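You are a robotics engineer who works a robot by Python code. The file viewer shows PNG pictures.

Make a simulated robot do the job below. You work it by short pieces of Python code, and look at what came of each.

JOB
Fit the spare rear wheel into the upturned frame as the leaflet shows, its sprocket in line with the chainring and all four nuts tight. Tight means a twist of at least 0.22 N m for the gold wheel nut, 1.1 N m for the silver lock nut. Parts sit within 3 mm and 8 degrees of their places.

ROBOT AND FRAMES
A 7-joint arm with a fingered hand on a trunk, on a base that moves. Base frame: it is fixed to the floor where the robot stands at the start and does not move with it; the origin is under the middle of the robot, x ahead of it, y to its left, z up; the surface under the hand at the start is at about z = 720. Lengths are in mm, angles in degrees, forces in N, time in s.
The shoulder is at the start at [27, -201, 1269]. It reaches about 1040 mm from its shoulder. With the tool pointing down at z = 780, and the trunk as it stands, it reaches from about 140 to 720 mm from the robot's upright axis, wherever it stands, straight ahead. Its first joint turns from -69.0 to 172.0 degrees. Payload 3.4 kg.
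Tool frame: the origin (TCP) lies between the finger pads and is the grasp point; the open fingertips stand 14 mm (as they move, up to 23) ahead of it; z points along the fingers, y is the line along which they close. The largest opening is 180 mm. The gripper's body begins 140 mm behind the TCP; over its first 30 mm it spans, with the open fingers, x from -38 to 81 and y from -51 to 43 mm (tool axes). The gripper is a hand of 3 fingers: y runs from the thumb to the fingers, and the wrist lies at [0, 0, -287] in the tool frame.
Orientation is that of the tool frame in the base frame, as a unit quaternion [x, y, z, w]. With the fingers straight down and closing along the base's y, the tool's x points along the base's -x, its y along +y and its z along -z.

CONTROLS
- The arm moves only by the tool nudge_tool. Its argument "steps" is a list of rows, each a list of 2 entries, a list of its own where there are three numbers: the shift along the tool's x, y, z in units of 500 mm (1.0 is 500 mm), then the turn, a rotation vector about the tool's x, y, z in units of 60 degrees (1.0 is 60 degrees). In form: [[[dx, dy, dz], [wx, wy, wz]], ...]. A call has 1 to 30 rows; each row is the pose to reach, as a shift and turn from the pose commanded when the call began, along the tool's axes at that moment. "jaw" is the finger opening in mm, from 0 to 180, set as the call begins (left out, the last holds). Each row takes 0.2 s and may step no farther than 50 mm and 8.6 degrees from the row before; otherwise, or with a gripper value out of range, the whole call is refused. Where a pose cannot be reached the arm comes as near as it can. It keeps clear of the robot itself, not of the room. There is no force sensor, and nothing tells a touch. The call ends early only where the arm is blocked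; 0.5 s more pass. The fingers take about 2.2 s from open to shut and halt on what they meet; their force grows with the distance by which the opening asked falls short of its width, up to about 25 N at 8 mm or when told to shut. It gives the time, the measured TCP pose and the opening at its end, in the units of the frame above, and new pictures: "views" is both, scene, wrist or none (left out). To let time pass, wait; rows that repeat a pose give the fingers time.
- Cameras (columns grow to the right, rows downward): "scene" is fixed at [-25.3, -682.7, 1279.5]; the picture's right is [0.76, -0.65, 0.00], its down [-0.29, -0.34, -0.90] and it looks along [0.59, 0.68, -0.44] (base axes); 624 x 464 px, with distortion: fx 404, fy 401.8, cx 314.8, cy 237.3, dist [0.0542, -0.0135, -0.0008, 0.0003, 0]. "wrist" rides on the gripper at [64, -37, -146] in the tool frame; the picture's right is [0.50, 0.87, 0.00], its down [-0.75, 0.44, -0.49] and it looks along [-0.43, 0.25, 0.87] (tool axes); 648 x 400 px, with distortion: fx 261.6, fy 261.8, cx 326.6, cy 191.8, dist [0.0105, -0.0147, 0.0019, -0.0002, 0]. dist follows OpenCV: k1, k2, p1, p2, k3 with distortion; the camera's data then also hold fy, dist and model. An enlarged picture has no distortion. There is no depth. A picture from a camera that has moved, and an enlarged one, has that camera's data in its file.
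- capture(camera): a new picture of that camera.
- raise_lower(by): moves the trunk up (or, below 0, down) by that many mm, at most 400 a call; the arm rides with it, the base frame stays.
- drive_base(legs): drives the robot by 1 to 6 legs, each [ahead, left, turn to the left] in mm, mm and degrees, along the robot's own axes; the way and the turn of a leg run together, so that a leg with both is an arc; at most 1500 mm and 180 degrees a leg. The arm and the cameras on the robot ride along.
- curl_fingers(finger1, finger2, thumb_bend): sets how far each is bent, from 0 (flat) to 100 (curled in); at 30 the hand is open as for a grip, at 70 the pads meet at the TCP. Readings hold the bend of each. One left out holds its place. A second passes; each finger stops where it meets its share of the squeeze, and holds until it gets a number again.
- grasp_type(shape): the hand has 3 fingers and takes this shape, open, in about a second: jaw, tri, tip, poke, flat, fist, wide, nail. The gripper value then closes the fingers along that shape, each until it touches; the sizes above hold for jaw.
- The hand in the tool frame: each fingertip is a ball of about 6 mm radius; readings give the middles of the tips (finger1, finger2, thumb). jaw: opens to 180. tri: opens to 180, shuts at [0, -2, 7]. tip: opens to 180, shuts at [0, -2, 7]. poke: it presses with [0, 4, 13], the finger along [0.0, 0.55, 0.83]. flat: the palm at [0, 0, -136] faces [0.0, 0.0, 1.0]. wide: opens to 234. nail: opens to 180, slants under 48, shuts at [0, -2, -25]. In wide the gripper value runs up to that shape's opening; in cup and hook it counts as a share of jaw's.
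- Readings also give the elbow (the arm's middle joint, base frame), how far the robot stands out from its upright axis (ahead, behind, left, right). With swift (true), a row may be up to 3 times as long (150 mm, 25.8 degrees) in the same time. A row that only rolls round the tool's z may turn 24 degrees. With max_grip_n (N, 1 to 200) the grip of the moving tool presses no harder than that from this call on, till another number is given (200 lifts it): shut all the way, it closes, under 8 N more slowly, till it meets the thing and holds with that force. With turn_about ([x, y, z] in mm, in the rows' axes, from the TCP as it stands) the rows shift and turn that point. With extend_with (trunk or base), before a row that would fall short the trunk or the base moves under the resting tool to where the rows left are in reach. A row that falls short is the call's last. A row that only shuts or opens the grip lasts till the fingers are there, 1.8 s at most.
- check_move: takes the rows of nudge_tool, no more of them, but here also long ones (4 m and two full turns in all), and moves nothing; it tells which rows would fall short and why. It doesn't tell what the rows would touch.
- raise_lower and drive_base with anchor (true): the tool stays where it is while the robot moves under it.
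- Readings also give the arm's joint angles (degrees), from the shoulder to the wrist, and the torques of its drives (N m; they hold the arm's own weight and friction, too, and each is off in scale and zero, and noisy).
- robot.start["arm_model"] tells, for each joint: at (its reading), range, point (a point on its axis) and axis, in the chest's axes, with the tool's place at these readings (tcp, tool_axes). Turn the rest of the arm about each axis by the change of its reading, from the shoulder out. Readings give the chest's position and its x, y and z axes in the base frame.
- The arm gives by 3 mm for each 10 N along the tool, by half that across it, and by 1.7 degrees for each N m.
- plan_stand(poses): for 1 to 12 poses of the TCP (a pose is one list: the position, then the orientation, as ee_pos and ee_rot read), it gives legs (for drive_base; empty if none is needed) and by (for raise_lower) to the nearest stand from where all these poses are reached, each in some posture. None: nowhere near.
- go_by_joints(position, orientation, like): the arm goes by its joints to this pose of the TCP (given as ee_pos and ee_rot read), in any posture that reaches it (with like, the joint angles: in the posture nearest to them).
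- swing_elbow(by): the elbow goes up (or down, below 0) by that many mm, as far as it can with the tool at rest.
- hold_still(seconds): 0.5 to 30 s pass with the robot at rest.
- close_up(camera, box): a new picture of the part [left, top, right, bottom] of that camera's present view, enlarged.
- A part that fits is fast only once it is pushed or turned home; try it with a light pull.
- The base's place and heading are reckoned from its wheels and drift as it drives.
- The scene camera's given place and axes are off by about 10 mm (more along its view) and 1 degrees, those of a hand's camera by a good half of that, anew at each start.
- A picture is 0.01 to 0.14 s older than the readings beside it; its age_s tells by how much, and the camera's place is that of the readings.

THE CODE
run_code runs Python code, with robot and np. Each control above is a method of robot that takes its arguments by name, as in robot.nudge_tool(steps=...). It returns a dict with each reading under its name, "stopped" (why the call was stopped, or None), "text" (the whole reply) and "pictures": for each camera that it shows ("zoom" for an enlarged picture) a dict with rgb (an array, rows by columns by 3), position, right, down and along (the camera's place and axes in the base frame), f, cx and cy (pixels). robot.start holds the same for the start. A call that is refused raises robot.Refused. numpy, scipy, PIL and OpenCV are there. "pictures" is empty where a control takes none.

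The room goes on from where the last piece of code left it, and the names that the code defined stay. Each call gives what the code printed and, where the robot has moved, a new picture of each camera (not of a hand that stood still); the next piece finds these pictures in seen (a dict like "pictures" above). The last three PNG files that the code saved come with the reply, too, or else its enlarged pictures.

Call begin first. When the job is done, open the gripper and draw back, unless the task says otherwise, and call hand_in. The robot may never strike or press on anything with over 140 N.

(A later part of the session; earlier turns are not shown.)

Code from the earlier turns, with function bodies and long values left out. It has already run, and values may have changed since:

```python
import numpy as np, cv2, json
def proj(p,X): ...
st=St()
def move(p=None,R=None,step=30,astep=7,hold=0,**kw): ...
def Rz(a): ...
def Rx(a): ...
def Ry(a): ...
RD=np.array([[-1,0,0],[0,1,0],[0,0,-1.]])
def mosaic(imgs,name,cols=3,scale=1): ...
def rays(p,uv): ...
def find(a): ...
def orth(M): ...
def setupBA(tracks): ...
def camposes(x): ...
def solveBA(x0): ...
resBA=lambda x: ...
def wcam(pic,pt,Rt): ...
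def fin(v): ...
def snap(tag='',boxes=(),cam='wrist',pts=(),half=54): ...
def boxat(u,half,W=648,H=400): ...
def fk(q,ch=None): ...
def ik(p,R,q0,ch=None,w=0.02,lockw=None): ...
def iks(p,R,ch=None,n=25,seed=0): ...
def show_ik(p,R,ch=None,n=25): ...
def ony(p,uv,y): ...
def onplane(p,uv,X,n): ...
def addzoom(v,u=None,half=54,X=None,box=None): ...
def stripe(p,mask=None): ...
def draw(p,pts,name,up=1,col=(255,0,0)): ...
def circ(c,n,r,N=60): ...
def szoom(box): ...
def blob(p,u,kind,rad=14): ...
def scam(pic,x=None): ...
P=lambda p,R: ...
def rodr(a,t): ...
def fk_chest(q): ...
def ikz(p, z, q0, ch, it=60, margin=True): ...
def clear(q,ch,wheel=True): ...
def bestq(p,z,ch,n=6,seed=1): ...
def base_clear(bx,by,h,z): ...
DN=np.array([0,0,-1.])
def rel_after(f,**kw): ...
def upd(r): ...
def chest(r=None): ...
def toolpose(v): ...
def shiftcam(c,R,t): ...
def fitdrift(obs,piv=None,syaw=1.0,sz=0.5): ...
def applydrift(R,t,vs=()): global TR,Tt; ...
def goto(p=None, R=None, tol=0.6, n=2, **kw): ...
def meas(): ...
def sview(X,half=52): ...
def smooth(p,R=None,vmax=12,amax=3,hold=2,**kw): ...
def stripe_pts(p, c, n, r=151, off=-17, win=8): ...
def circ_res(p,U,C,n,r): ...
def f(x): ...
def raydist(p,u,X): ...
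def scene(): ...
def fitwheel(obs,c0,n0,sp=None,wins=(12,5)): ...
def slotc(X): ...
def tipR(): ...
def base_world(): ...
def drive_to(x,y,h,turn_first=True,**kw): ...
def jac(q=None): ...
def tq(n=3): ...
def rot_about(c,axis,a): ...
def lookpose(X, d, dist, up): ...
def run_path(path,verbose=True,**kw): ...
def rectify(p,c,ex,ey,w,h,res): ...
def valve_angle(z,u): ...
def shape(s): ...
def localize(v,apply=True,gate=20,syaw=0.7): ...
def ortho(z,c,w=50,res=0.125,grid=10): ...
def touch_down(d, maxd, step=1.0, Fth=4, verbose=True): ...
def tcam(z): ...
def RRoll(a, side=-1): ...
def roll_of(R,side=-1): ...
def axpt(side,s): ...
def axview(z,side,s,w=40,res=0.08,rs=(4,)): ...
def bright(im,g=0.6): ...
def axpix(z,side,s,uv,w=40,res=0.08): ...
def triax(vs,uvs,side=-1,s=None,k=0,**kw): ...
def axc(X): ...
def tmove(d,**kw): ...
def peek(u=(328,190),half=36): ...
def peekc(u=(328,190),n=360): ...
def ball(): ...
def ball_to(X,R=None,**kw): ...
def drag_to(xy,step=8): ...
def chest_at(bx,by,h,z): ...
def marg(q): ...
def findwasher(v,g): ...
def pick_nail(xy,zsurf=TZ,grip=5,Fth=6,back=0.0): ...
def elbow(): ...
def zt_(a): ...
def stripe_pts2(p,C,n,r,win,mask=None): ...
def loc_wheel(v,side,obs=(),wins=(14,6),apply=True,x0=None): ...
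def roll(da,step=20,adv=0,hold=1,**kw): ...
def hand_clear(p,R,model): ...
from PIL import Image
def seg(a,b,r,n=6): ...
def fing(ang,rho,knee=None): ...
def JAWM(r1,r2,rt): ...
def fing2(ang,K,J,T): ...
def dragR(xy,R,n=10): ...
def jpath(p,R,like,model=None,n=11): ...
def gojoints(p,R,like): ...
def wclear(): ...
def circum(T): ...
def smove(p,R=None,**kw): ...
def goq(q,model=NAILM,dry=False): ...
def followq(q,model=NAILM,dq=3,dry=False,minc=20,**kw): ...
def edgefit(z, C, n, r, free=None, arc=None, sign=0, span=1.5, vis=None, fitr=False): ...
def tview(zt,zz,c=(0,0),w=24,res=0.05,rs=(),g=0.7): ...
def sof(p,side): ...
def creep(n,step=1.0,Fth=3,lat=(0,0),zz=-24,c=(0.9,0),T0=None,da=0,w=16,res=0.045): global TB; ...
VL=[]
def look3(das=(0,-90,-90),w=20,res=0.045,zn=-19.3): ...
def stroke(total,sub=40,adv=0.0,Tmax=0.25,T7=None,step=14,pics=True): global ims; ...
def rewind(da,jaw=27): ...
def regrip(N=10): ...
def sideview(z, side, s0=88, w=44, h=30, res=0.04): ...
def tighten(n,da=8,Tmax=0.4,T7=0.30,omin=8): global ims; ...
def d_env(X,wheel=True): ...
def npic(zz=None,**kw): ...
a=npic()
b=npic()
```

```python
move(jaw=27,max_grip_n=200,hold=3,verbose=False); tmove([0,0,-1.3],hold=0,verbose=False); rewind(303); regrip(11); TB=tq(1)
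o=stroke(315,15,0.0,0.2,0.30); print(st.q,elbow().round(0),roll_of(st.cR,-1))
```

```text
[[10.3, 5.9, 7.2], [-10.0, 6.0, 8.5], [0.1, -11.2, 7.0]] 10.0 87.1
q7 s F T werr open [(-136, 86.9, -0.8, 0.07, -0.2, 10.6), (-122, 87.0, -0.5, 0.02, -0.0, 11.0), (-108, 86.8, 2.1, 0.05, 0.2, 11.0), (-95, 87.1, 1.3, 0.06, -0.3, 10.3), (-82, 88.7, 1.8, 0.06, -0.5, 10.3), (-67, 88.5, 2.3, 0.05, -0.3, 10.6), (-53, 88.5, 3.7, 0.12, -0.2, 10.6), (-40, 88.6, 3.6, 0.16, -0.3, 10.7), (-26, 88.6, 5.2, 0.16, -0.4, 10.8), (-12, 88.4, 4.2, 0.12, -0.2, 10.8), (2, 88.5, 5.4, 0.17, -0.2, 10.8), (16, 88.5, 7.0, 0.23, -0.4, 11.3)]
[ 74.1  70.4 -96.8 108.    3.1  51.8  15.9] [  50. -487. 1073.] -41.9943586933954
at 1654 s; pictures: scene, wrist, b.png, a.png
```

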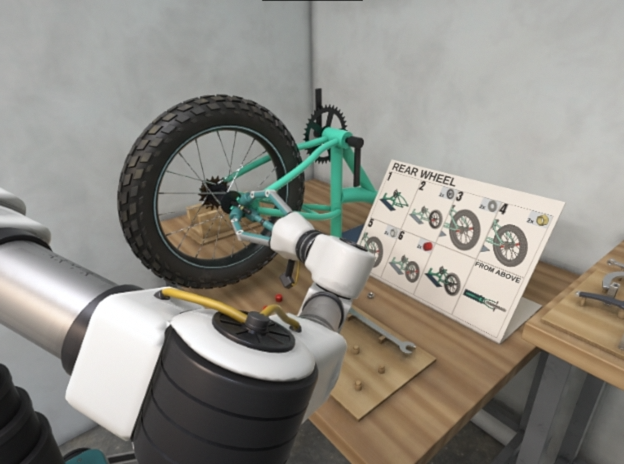

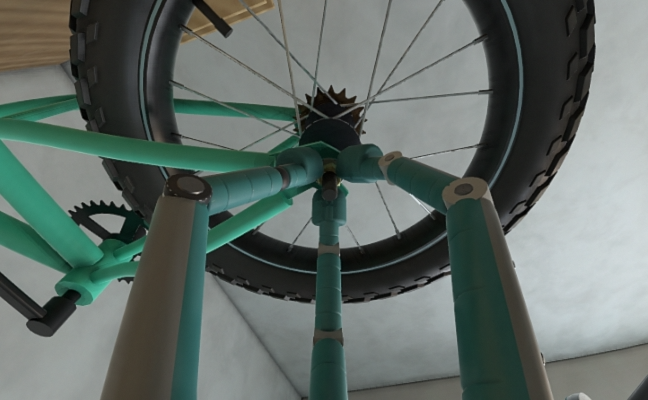

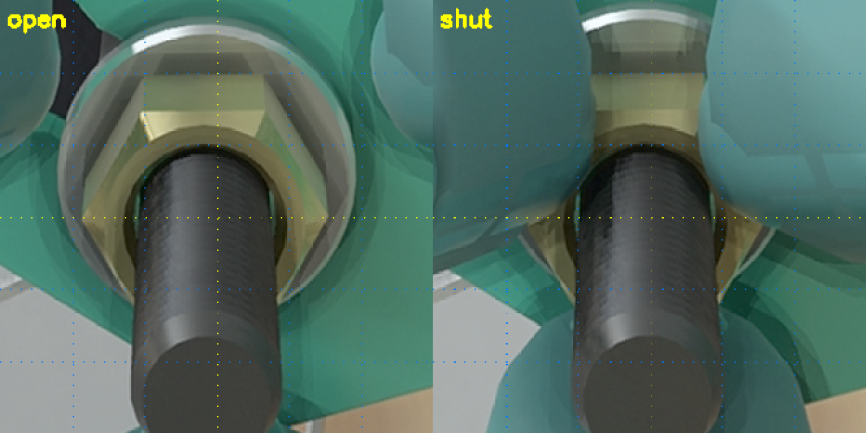

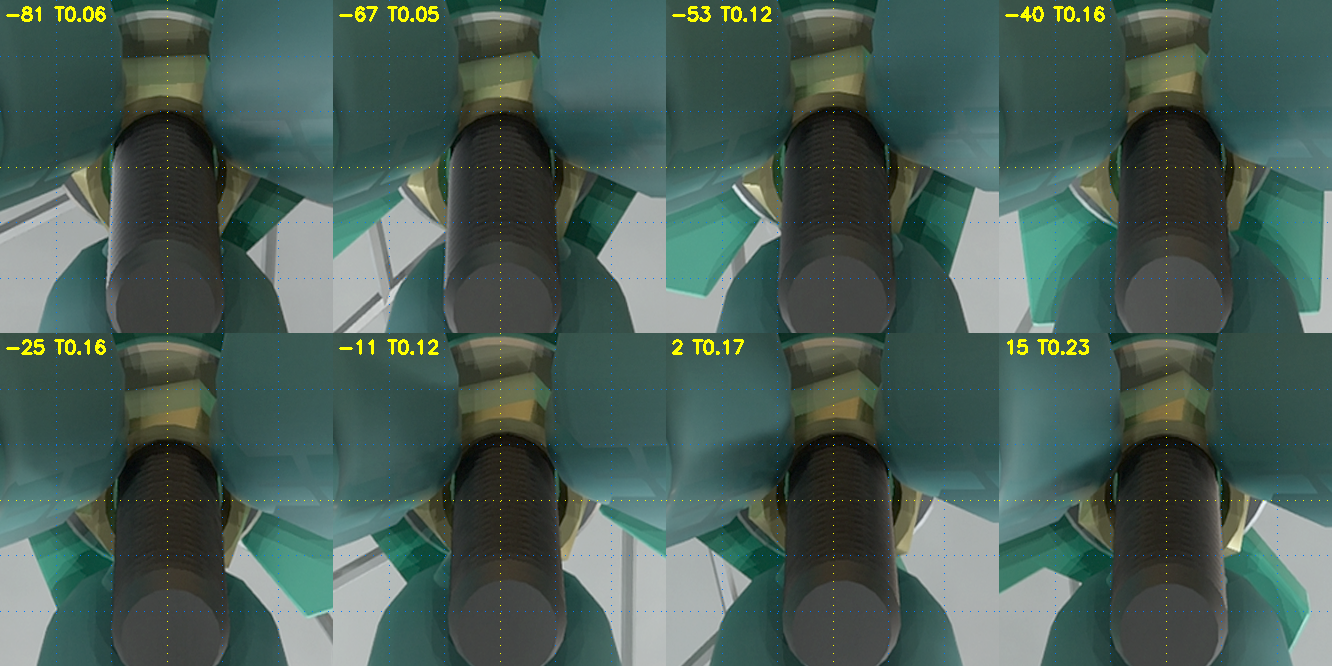

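```python
TB=tq(3); print(TB[6]-0.30)
tighten(4,6,0.245)
move(jaw=30,max_grip_n=200,hold=5,verbose=False)
roll(-22,hold=2,verbose=False); a=npic(txt='%.1f'%roll_of(st.R,-1)); print(st.q,sof(st.p,-1),roll_of(st.cR,-1))
Image.fromarray(cv2.resize(a,None,fx=2,fy=2)).save('b.png')
```

```text
0.18666666666666665
q7 s F T werr open [(22, 88.7, -0.4, 0.17, -0.3, 10.9), (27, 87.3, 0.4, 0.07, 0.5, 7.8)]
[[6.7, 7.2, 5.4], [-5.5, -9.2, 3.1], [-0.1, -6.3, 6.2]]
[ 74.3  70.4 -96.5 107.8   2.5  52.3   7.2] 89.00772211776915 -51.9943586933954
at 1662 s; pictures: scene, wrist, a.png, b.png
```

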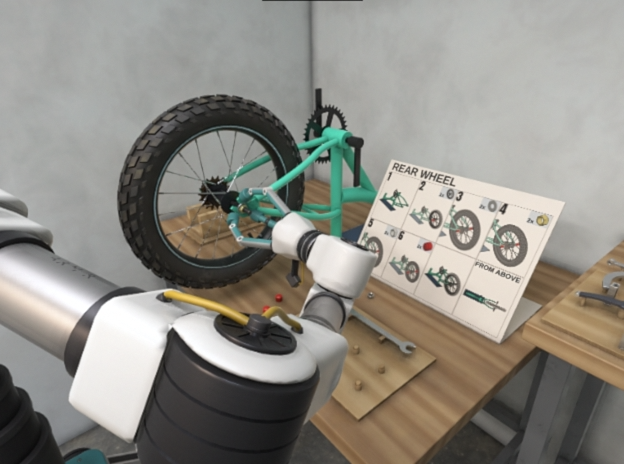

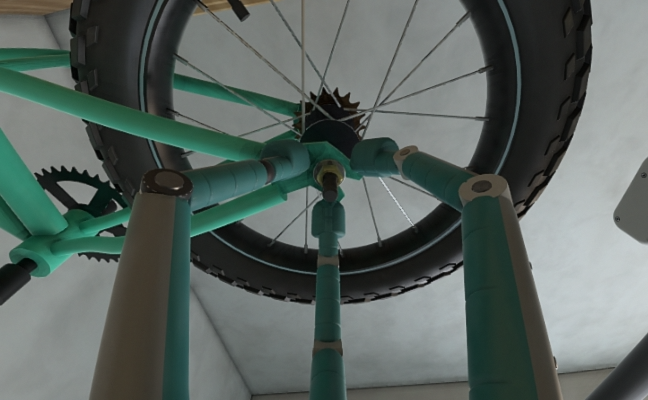

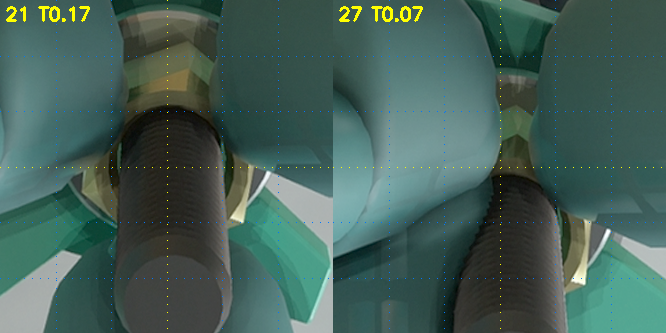

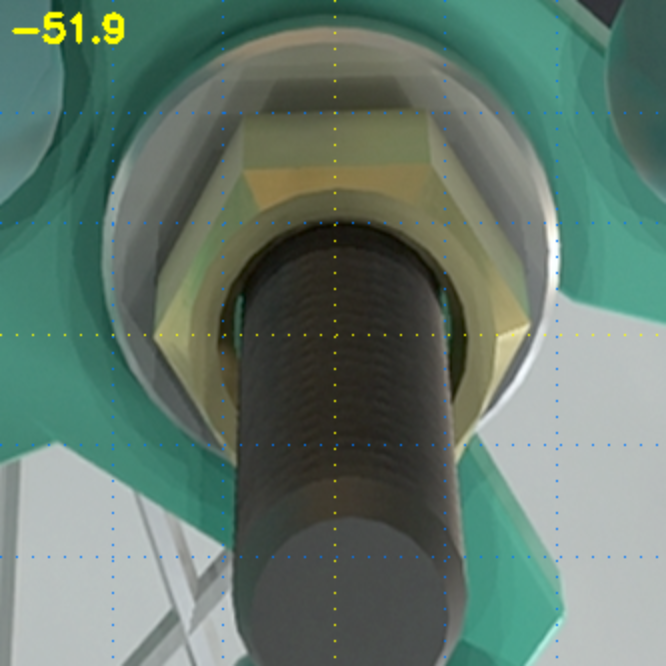

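```python
GOLD_R=-53.5
tmove([0,0,-60],step=15,hold=0,verbose=False)
RS=Rz(-90)@RD
print(roll_of(Rx(90)@RS,-1))
for yaw in (-90,90):
    q,e=ik(np.array([492,-253,745.]),Rz(yaw)@RD,np.array([80,65,-75,85,-95,80,-140 if yaw<0 else 40.]),chest()); print(yaw,q.round(),e)
roll(-130,step=22,hold=0,verbose=False)
R_=st.cR.copy(); print(roll_of(R_,-1),st.q)
smove([390,-170,930],Rx(-40)@R_,step=25,astep=6)
print(np.degrees(np.arctan2(*( (Rx(-90)@R_)[:2,1]*[-1,1]))))
smove([470,-245,850],Rz(200)@RD,step=25,astep=6,hold=2)
v=snap('sp0'); localize(v,apply=False)
```

```text
89.99999999999999
-90 [  82.   49.  -80.   71.  -99.   85. -160.] 0.0052264741081235345
90 [ 82.  49. -80.  71. -99.  85.  20.] 0.005220939304156763
178.00564130660456 [  57.9   73.3  -76.7  101.9   -4.5   61.3 -116.8]
t=1667 p [ 390.1 -171.2  929.4] err [ 0.1 -1.2 -0.6] werr [0.08, -0.04, -0.17] open 29.9 q [ 83.4  74.  -82.1  90.8 -44.4  72.7 -85.9]
  clear 66 (2, 'scam') elbow [  38. -497. 1107.]
-178.00603973680924
t=1670 p [ 469.7 -245.2  849.5] err [-0.3 -0.2 -0.5] werr [0.29, -0.3, -0.13] open 29.9 q [ 98.3  53.4 -91.3  79.7 -89.6  89.4 -84.3]
  clear 135 (4, 'leaf') elbow [ 164. -426. 1142.]
localize [-0.24, -0.46, 0.13, -0.43] n 41 inl 24 med 0.8
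at 1670 s; pictures: scene, wrist
```

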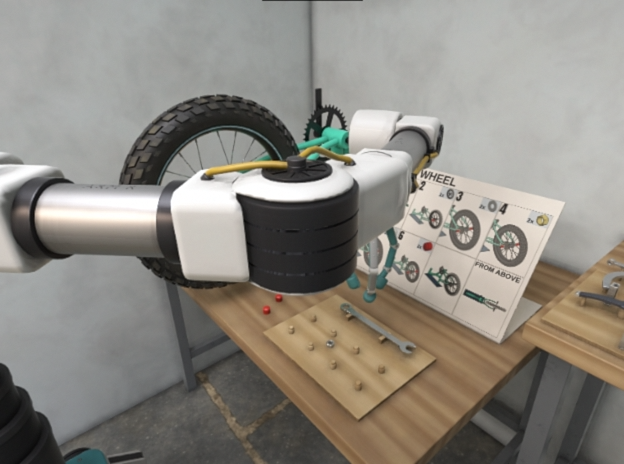

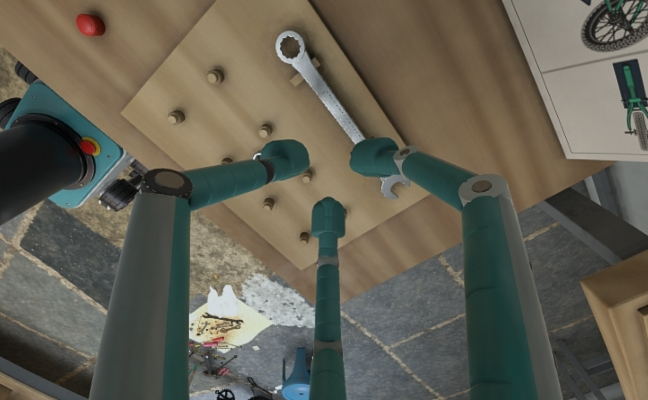

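```python
move(jaw=60,hold=0,verbose=False)
SP=[]
PT=[[493,-165.5,743],[491.5,-253,743],[490,-339,743]]
def snapin(tag,pts,half=54):
    c=wcam(robot.capture(camera='wrist')['pictures']['wrist'],st.p,st.R)
    return snap(tag,pts=pts,half=half)
smove([470,-230,800],Rz(180)@RD,step=20,astep=6,hold=2); SP.append(snap('sp1',pts=PT))
smove([492,-253,800],RS,step=20,astep=7,hold=2); SP.append(snap('sp2',pts=PT))
for k,w in enumerate(SP):
    print(w['c']['position'].round(0),proj(w['c'],PT).round(0).tolist())
mosaic([ortho(w['zc'][i],PT[i],60,0.14,10) for w in SP for i in range(3)],'a.png',3,1)
```

```text
t=1672 p [ 470.5 -233.2  799.3] err [ 0.5 -3.2 -0.7] werr [-0.34, -0.12, -0.29] open 58.8 q [ 94.   52.  -92.1  80.  -91.8  84.9 -62.4]
  clear 128 (4, 'leaf') elbow [ 165. -420. 1121.]
t=1675 p [ 492.1 -254.6  798. ] err [ 0.1 -1.6 -2. ] werr [0.32, 0.16, 0.17] open 58.8 q [  94.4   50.9  -92.3   73.5  -90.6   85.  -158.1]
  clear 106 (4, 'leaf') elbow [ 171. -415. 1123.]
[ 535. -194.  946.] [[264.0, 80.0], [364.0, 141.0], [444.0, 190.0]]
[ 455. -189.  946.] [[396.0, 44.0], [328.0, 149.0], [280.0, 222.0]]
at 1675 s; pictures: scene, wrist, a.png
```

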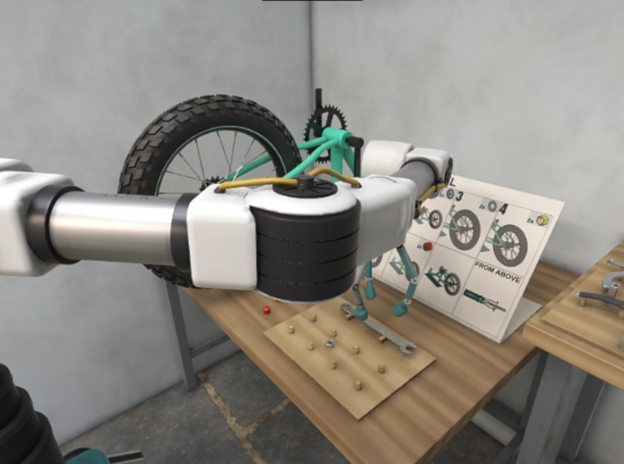

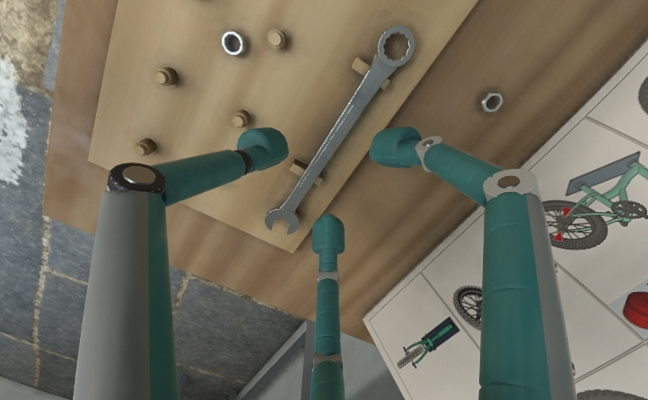

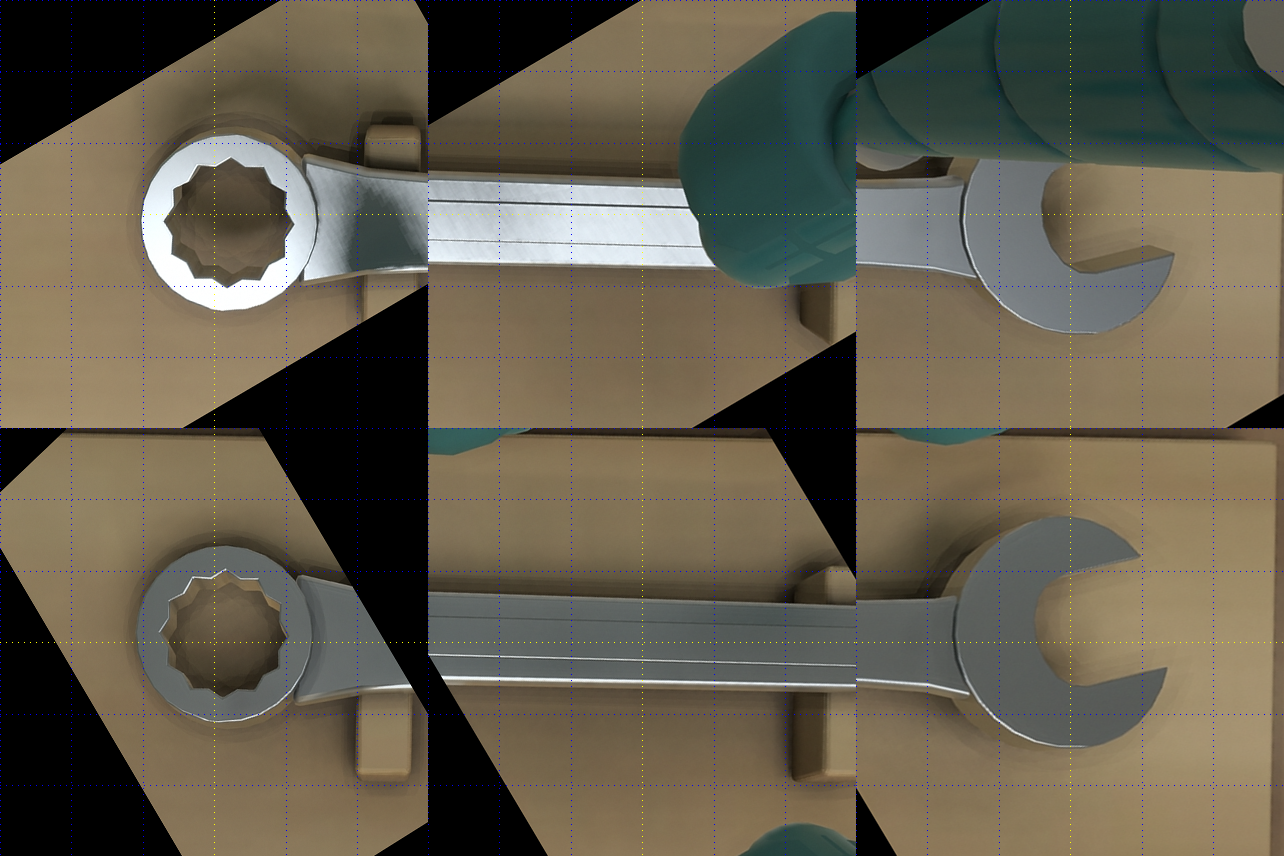

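```python
p=np.array([395,-215,800.]); R=Ry(-25)@Rz(0)@RD
# camera low on the -x side, looking toward +x
R=Ry(-30)@Rz(330)@RD; print(R[:,2],R@np.array([-0.43,0.25,0.87]))
smove([470,-240,830],Rz(270)@RD,step=20,hold=0)
smove([420,-230,830],Rz(200)@RD,step=20,hold=2)
a=sview([493,-180,745],22)['rgb']; b=sview([490,-315,745],26)['rgb']
v=snap('sp3',pts=[[493,-180,745]],half=54)
mosaic([a,b],'a.png',2,1); Image.fromarray(v['z'][0]['rgb']).save('b.png')
```

```text
[ 0.5  0.  -0.9] [ 0.9  0.  -0.5]
t=1676 p [ 469.6 -242.1  828.4] err [-0.4 -2.1 -1.6] werr [0.16, 0.0, 0.17] open 58.8 q [  96.7   53.2  -91.4   80.1  -90.3   87.8 -153.8]
  clear 132 (4, 'leaf') elbow [ 161. -425. 1129.]
t=1678 p [ 419.9 -230.1  829.9] err [-0.1 -0.1 -0.1] werr [0.04, -0.23, -0.38] open 58.8 q [ 96.3  58.2 -91.   91.6 -91.1  87.9 -77. ]
  clear 153 (2, 'scam') elbow [ 135. -447. 1134.]
at 1678 s; pictures: scene, wrist, a.png, b.png
```

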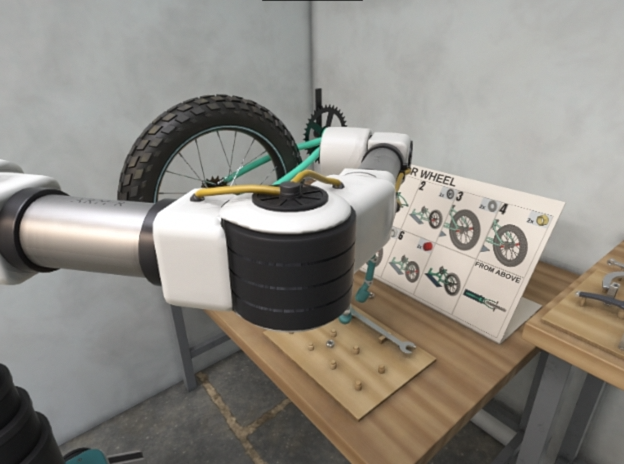

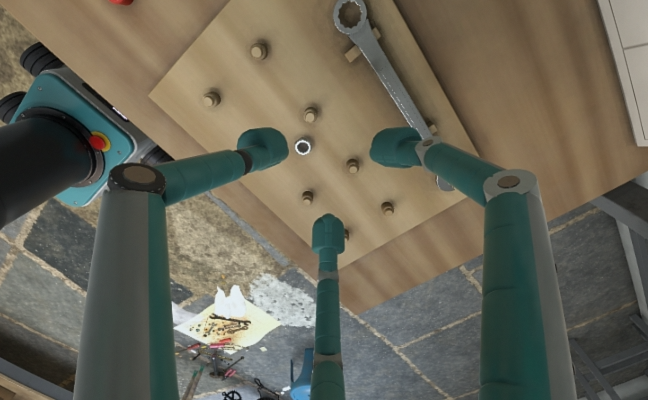

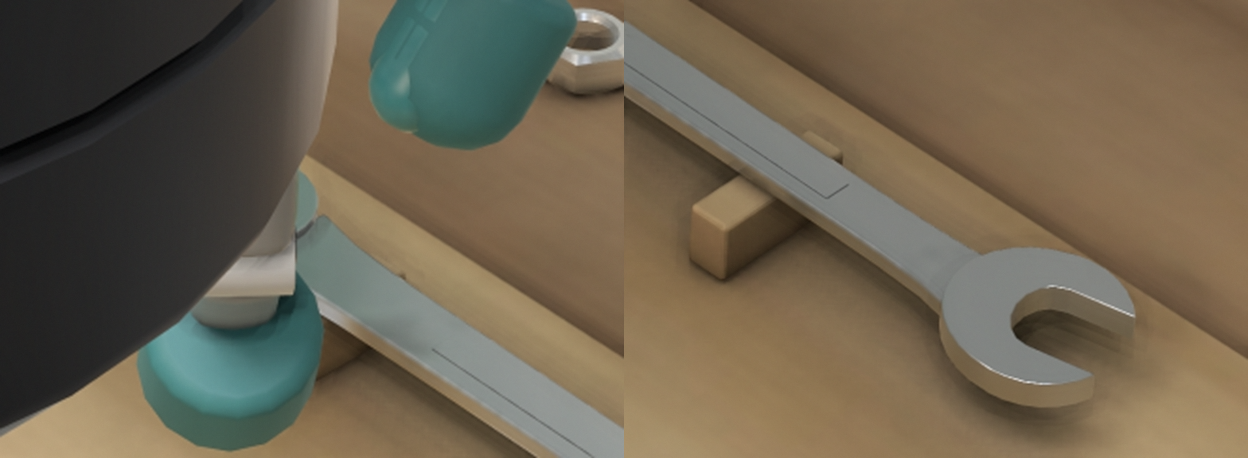

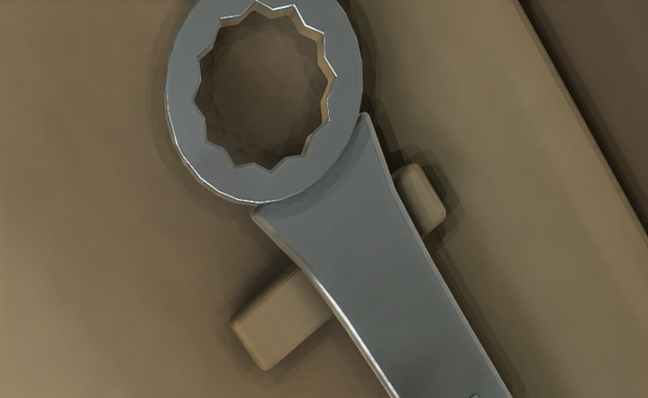

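```python
move(jaw=0,max_grip_n=5,hold=0,verbose=False)
RS=Rz(-91)@RD
smove([488,-242,800],Rz(235)@RD,step=20,hold=0); smove([488,-242,785],RS,step=20,hold=6)
print(st.r['fingertips'])
goto([497.3,-242,766],step=6)   # thumb tip over the bar
touch_down(DN,10,1.0,3.0); print(st.p, st.r['fingertips'])
Image.fromarray(npic(zz=10,w=50,res=0.1)).save('a.png')
move(st.cp+[0,0,22],step=10,hold=0)
```

```text
t=1682 p [ 488.3 -246.9  799.4] err [ 0.3 -4.9 -0.6] werr [0.1, 0.31, -0.06] open 0.1 q [  94.4   50.6  -92.4   74.7  -90.7   85.2 -121.5]
  clear 111 (4, 'leaf') elbow [ 173. -414. 1120.]
t=1684 p [ 487.6 -243.5  782.4] err [-0.4 -1.5 -2.6] werr [0.0, 0.16, -0.12] open 0.1 q [  92.7   50.4  -92.1   74.8  -91.7   83.6 -155. ]
  clear 111 (4, 'leaf') elbow [ 177. -413. 1115.]
[[3.8, 2.0, 8.3], [-4.4, 2.2, 7.8], [0.6, -6.7, 7.2]]
t=1687 p [ 496.5 -242.5  765.7] err [-1.4 -1.  -2.6] werr [0.0, 0.16, -0.12] open 0.1 q [  91.3   48.8  -92.2   71.9  -92.    82.2 -156.2]
[(-765.8, 0.4), (-764.0, 0.4), (-762.2, 0.2), (-761.2, 0.3), (-761.0, 0.4), (-759.8, 0.6), (-758.7, 0.7), (-757.8, 0.8), (-757.7, 2.7), (-757.5, 4.1)]
[ 496.8 -243.6  757.5] [[3.8, 2.0, 8.3], [-3.7, 1.4, 8.0], [0.6, -6.7, 7.2]]
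t=1695 p [ 498.1 -242.7  777.4] err [ 0.2 -1.2 -1.4] werr [0.0, 0.16, -0.12] open 0.1 q [  92.    48.9  -91.7   72.2  -91.9   83.4 -156.1]
at 1695 s; pictures: scene, wrist, a.png
```

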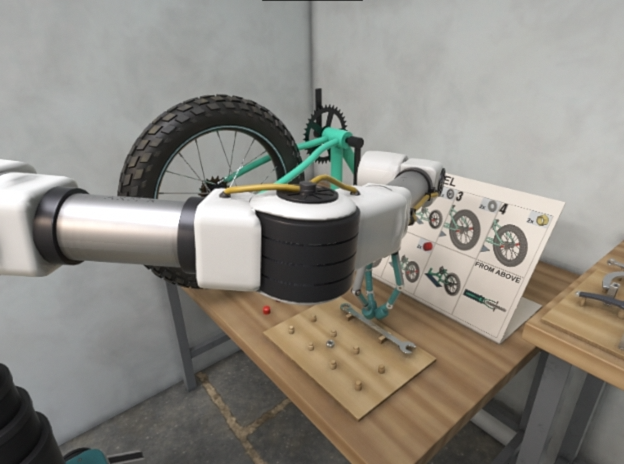

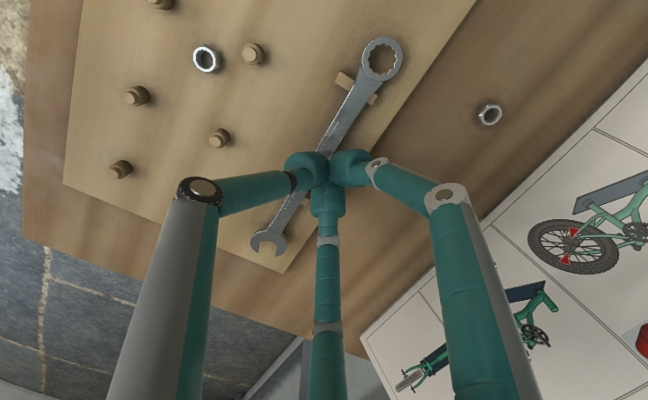

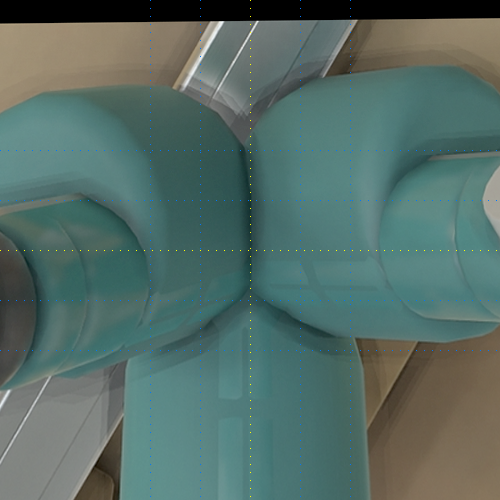

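```python
move(jaw=36,max_grip_n=200,hold=4,verbose=False)
goto([495.2,-242,762],step=8); goto([495.2,-242,749.8],step=4,tol=0.5)
def tortho(z,c,zz,w=60,h=60,res=0.12,g=0.8,grid=10):
    # tool-frame view: right = +x, down = +y
    im=bright(rectify(tcam(z),[c[0],c[1],zz],[1,0,0],[0,1,0],w,h,res),g).copy()
    for k in np.arange(np.ceil((c[0]-w/2)/grid)*grid,c[0]+w/2,grid):
        i=min(int(round((k-c[0]+w/2)/res)),im.shape[1]-1); im[::7,i]=(255,255,0); cv2.putText(im,'%d'%k,(i+2,12),0,0.4,(255,255,0),1)
    for k in np.arange(np.ceil((c[1]-h/2)/grid)*grid,c[1]+h/2,grid):
        i=min(int(round((k-c[1]+h/2)/res)),im.shape[0]-1); im[i,::7]=(255,255,0); cv2.putText(im,'%d'%k,(2,i-2),0,0.4,(255,255,0),1)
    return im
TC0=tcam(VL[0]['pic'])
def tzoom(X,half=54): return robot.close_up(camera='wrist',box=[int(round(x)) for x in boxat(proj(TC0,X),half)])['pictures']['zoom']
def spviews(name='a.png'):
    mosaic([tortho(tzoom([-97,-4,3]),(-97,-4),2.5,50,50,0.11),tortho(tzoom([0,-4,4]),(0,-4),3.5,50,50,0.11),tortho(tzoom([74,-4,2]),(74,-4),1.5,50,50,0.11)],name,3,1)
spviews()
```

```text
t=1699 p [ 495.9 -241.8  762. ] err [ 1.8 -1.3 -0.7] werr [0.0, 0.16, -0.12] open 37.6 q [  92.1   48.9  -94.1   72.3  -91.2   81.1 -155.9]
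t=1702 p [ 494.6 -242.3  750.9] err [-0.6 -0.4 -1. ] werr [0.0, 0.16, -0.12] open 37.6 q [  91.1   48.7  -94.2   71.8  -91.5   80.1 -156.1]
at 1702 s; pictures: scene, wrist, a.png
```

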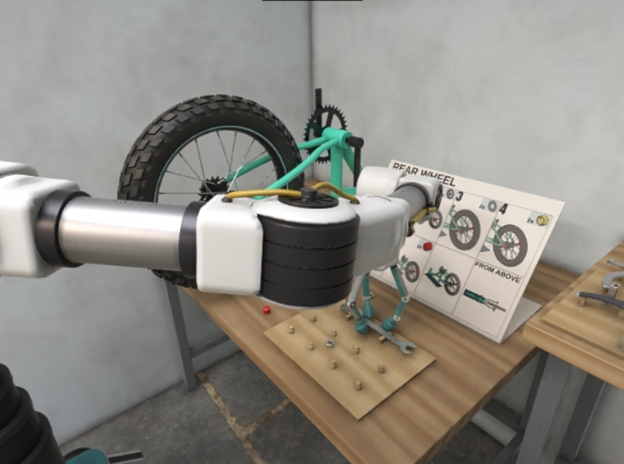

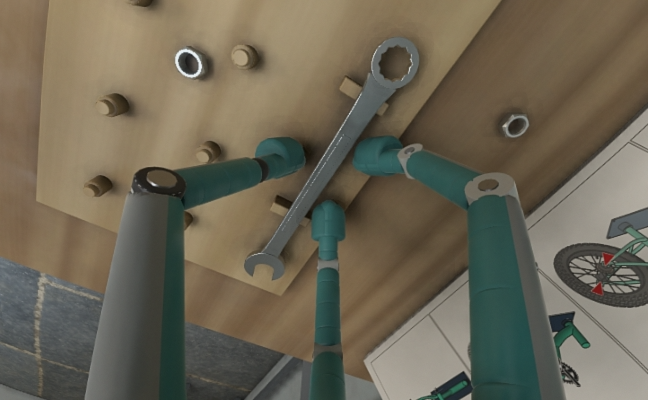

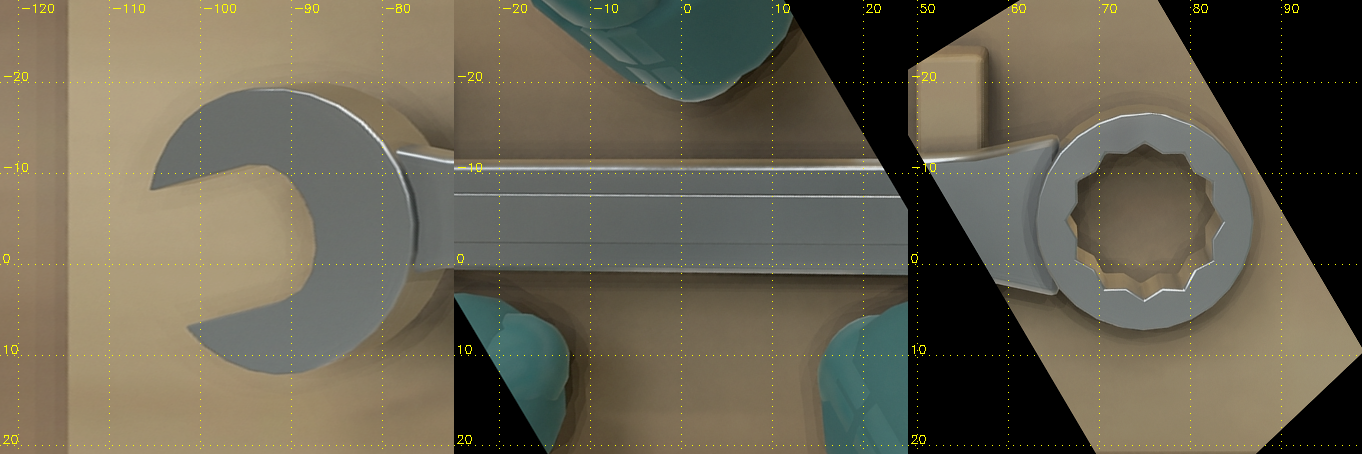

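```python
SPH=dict(p=meas()[0],R=st.cR.copy(),cp=st.cp.copy()); print(SPH['p'])
move(jaw=0,max_grip_n=14,hold=7); print(st.r['fingertips']); spviews('b.png')
move(st.cp+[0,0,20],step=7,hold=3); print(st.r['fingertips']); spviews('a.png')
```

```text
[ 495.3 -242.9  750.1]
t=1704 p [ 495.6 -241.9  753.3] err [ 0.4 -0.   1.4] werr [0.0, 0.16, -0.12] open 14.6 q [  91.2   48.7  -94.2   71.7  -91.4   80.3 -156.2]
[[2.1, 3.5, 5.5], [-4.5, 4.3, 3.9], [0.8, -10.4, 6.0]]
t=1706 p [ 496.2 -243.3  771.3] err [ 1.  -1.4 -0.6] werr [0.08, 0.08, -0.12] open 14.6 q [  92.6   49.2  -93.6   72.5  -91.1   82.1 -156. ]
[[1.6, 2.7, 5.0], [-4.5, 4.3, 3.9], [0.0, -10.8, 5.2]]
at 1706 s; pictures: scene, wrist, b.png, a.png
```

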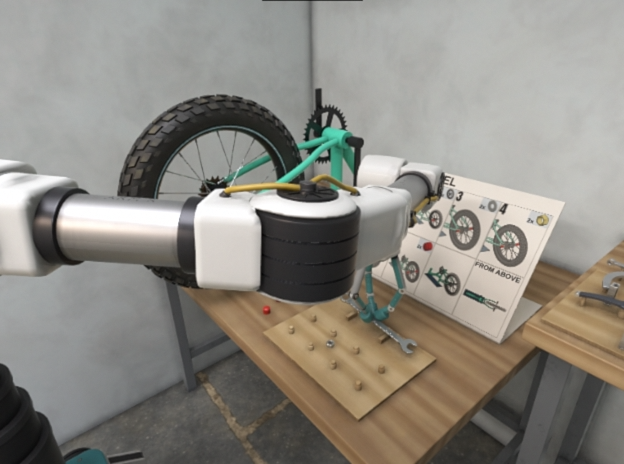

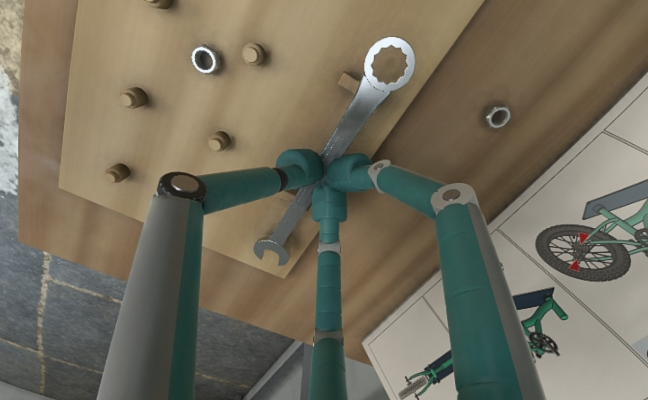

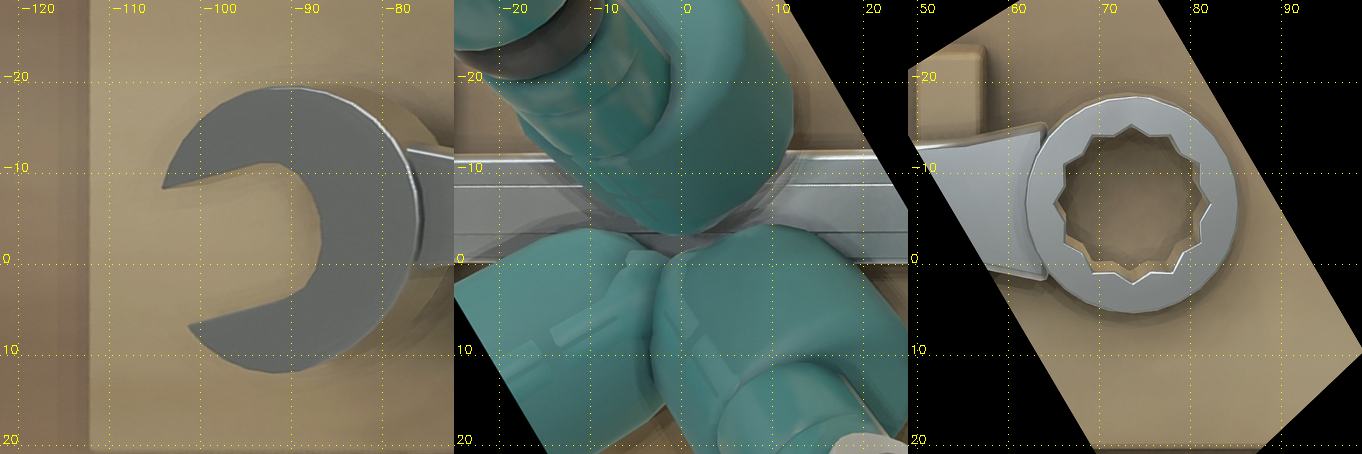

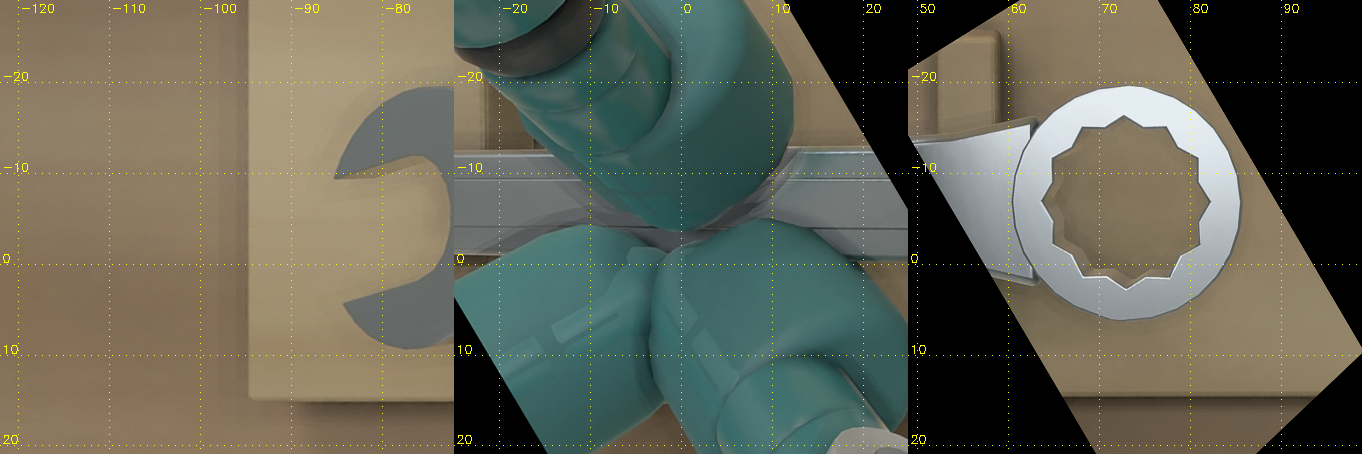

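```python
move(SPH['cp']+[0,0,1.5],step=5,hold=2); 
move(jaw=38,max_grip_n=200,hold=5); spviews('a.png')
```

```text
t=1707 p [ 493.8 -241.8  754.2] err [-1.4  0.1  0.8] werr [-0.16, 0.16, -0.12] open 14.6 q [  91.1   48.8  -93.8   72.1  -91.7   80.6 -155.9]
t=1709 p [ 494.9 -243.7  753. ] err [-0.3 -1.8 -0.4] werr [0.0, 0.16, -0.12] open 38.2 q [  91.    48.8  -93.8   72.1  -91.7   80.4 -155.9]
at 1709 s; pictures: scene, wrist, a.png
```

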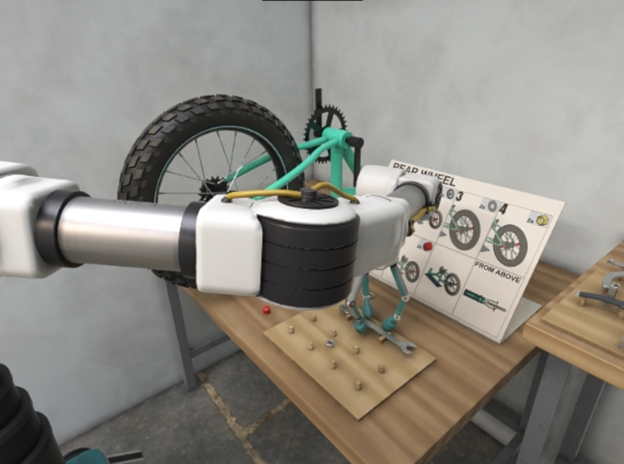

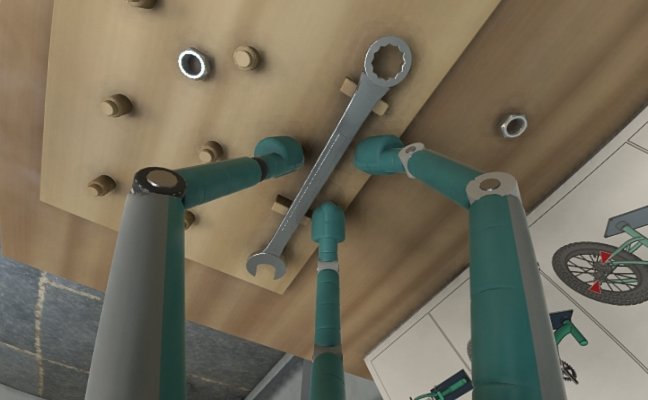

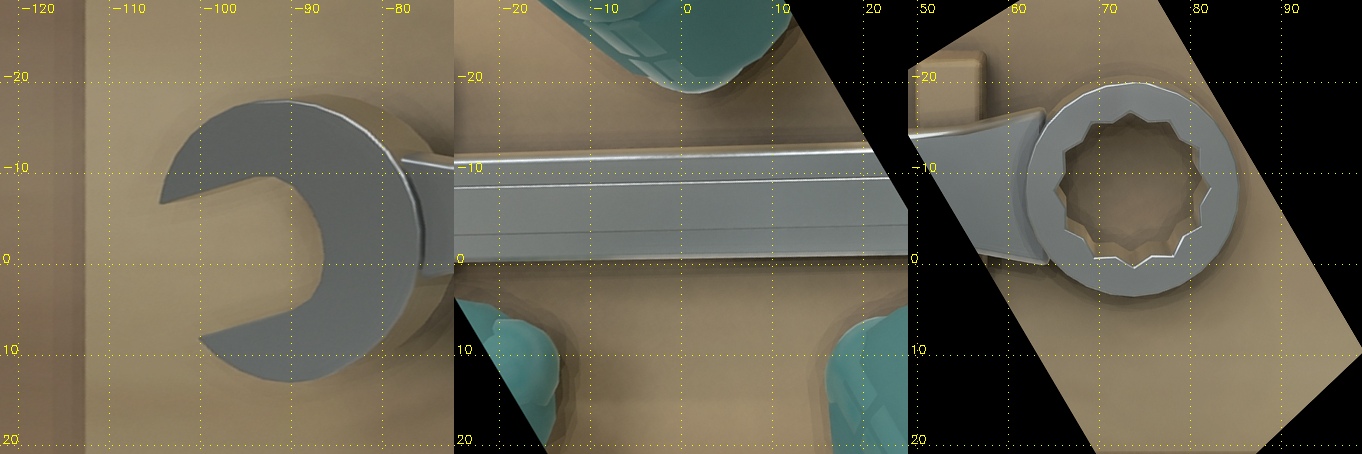

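```python
RS=RS@Rz(-1.5)
goto([495.3,-242,744.3],RS,step=3,tol=0.5); print(st.r['fingertips'])
SPH=dict(p=meas()[0],R=st.cR.copy(),cp=st.cp.copy()); print(SPH['p'])
move(jaw=0,max_grip_n=8,hold=7); print(st.r['fingertips']); spviews('b.png')
Image.fromarray(sview([493,-242,745],26)['rgb']).save('a.png')
```

```text
t=1711 p [ 496.  -242.8  744.4] err [-0.8 -1.2 -2.1] werr [0.08, 0.08, -0.0] open 38.2 q [  90.3   48.4  -93.8   71.1  -91.7   79.8 -158. ]
[[21.7, 12.6, 7.6], [-21.6, 13.0, 6.8], [0.1, -25.0, 6.5]]
[ 496.5 -242.5  744.6]
t=1714 p [ 496.1 -242.8  744.4] err [-0.7 -1.2 -2.1] werr [0.08, 0.08, -0.0] open 5.6 q [  90.3   48.4  -93.8   71.1  -91.7   79.8 -158. ]
[[4.5, 0.5, 5.6], [-5.1, 1.1, 5.5], [-0.4, -7.3, 5.2]]
at 1714 s; pictures: scene, wrist, b.png, a.png
```

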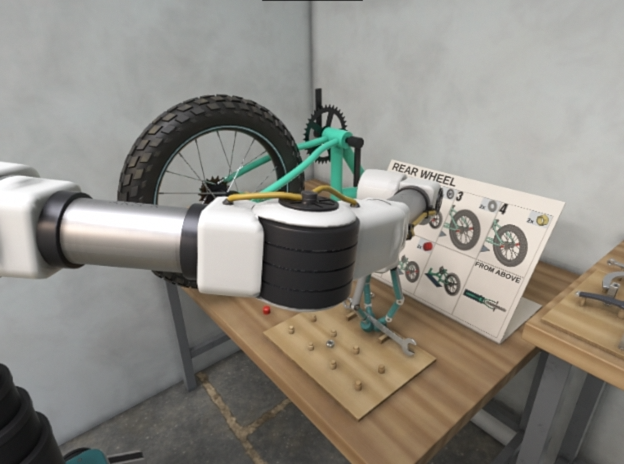

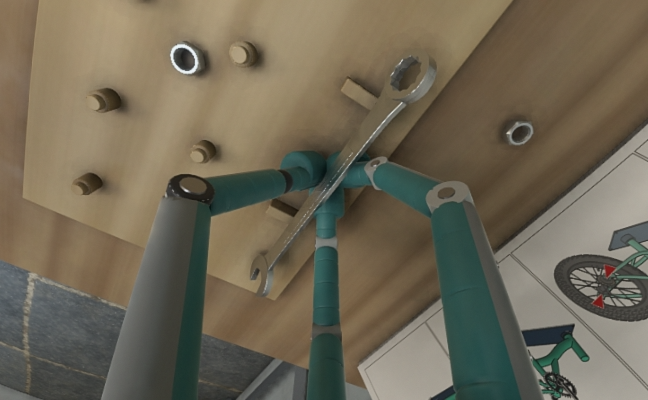

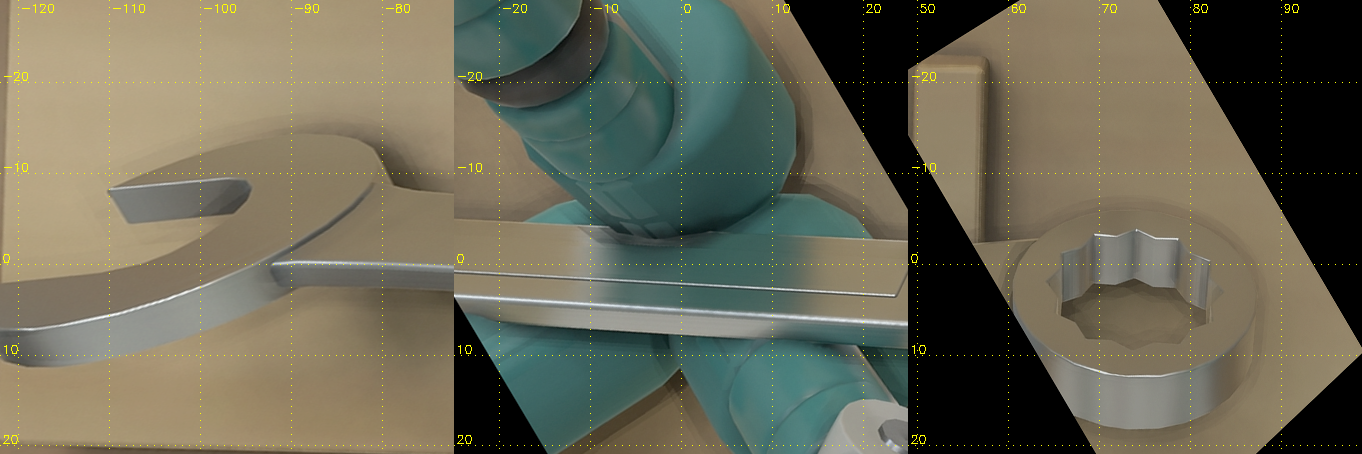

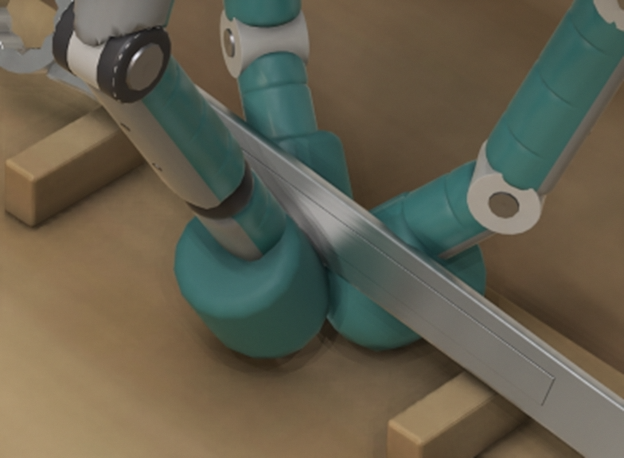

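```python
ims=[]
for j in (10,14,18,22,26,30,38):
    move(jaw=j,max_grip_n=8,hold=2,verbose=False); ims.append(tortho(tzoom([0,-4,4]),(0,-4),3.5,50,50,0.15))
mosaic(ims,'b.png',4,1); spviews('a.png'); print(st.r['fingertips'])
```

```text
[[21.8, 11.6, 8.6], [-22.4, 12.8, 7.3], [0.4, -25.1, 7.7]]
at 1721 s; pictures: scene, wrist, b.png, a.png
```

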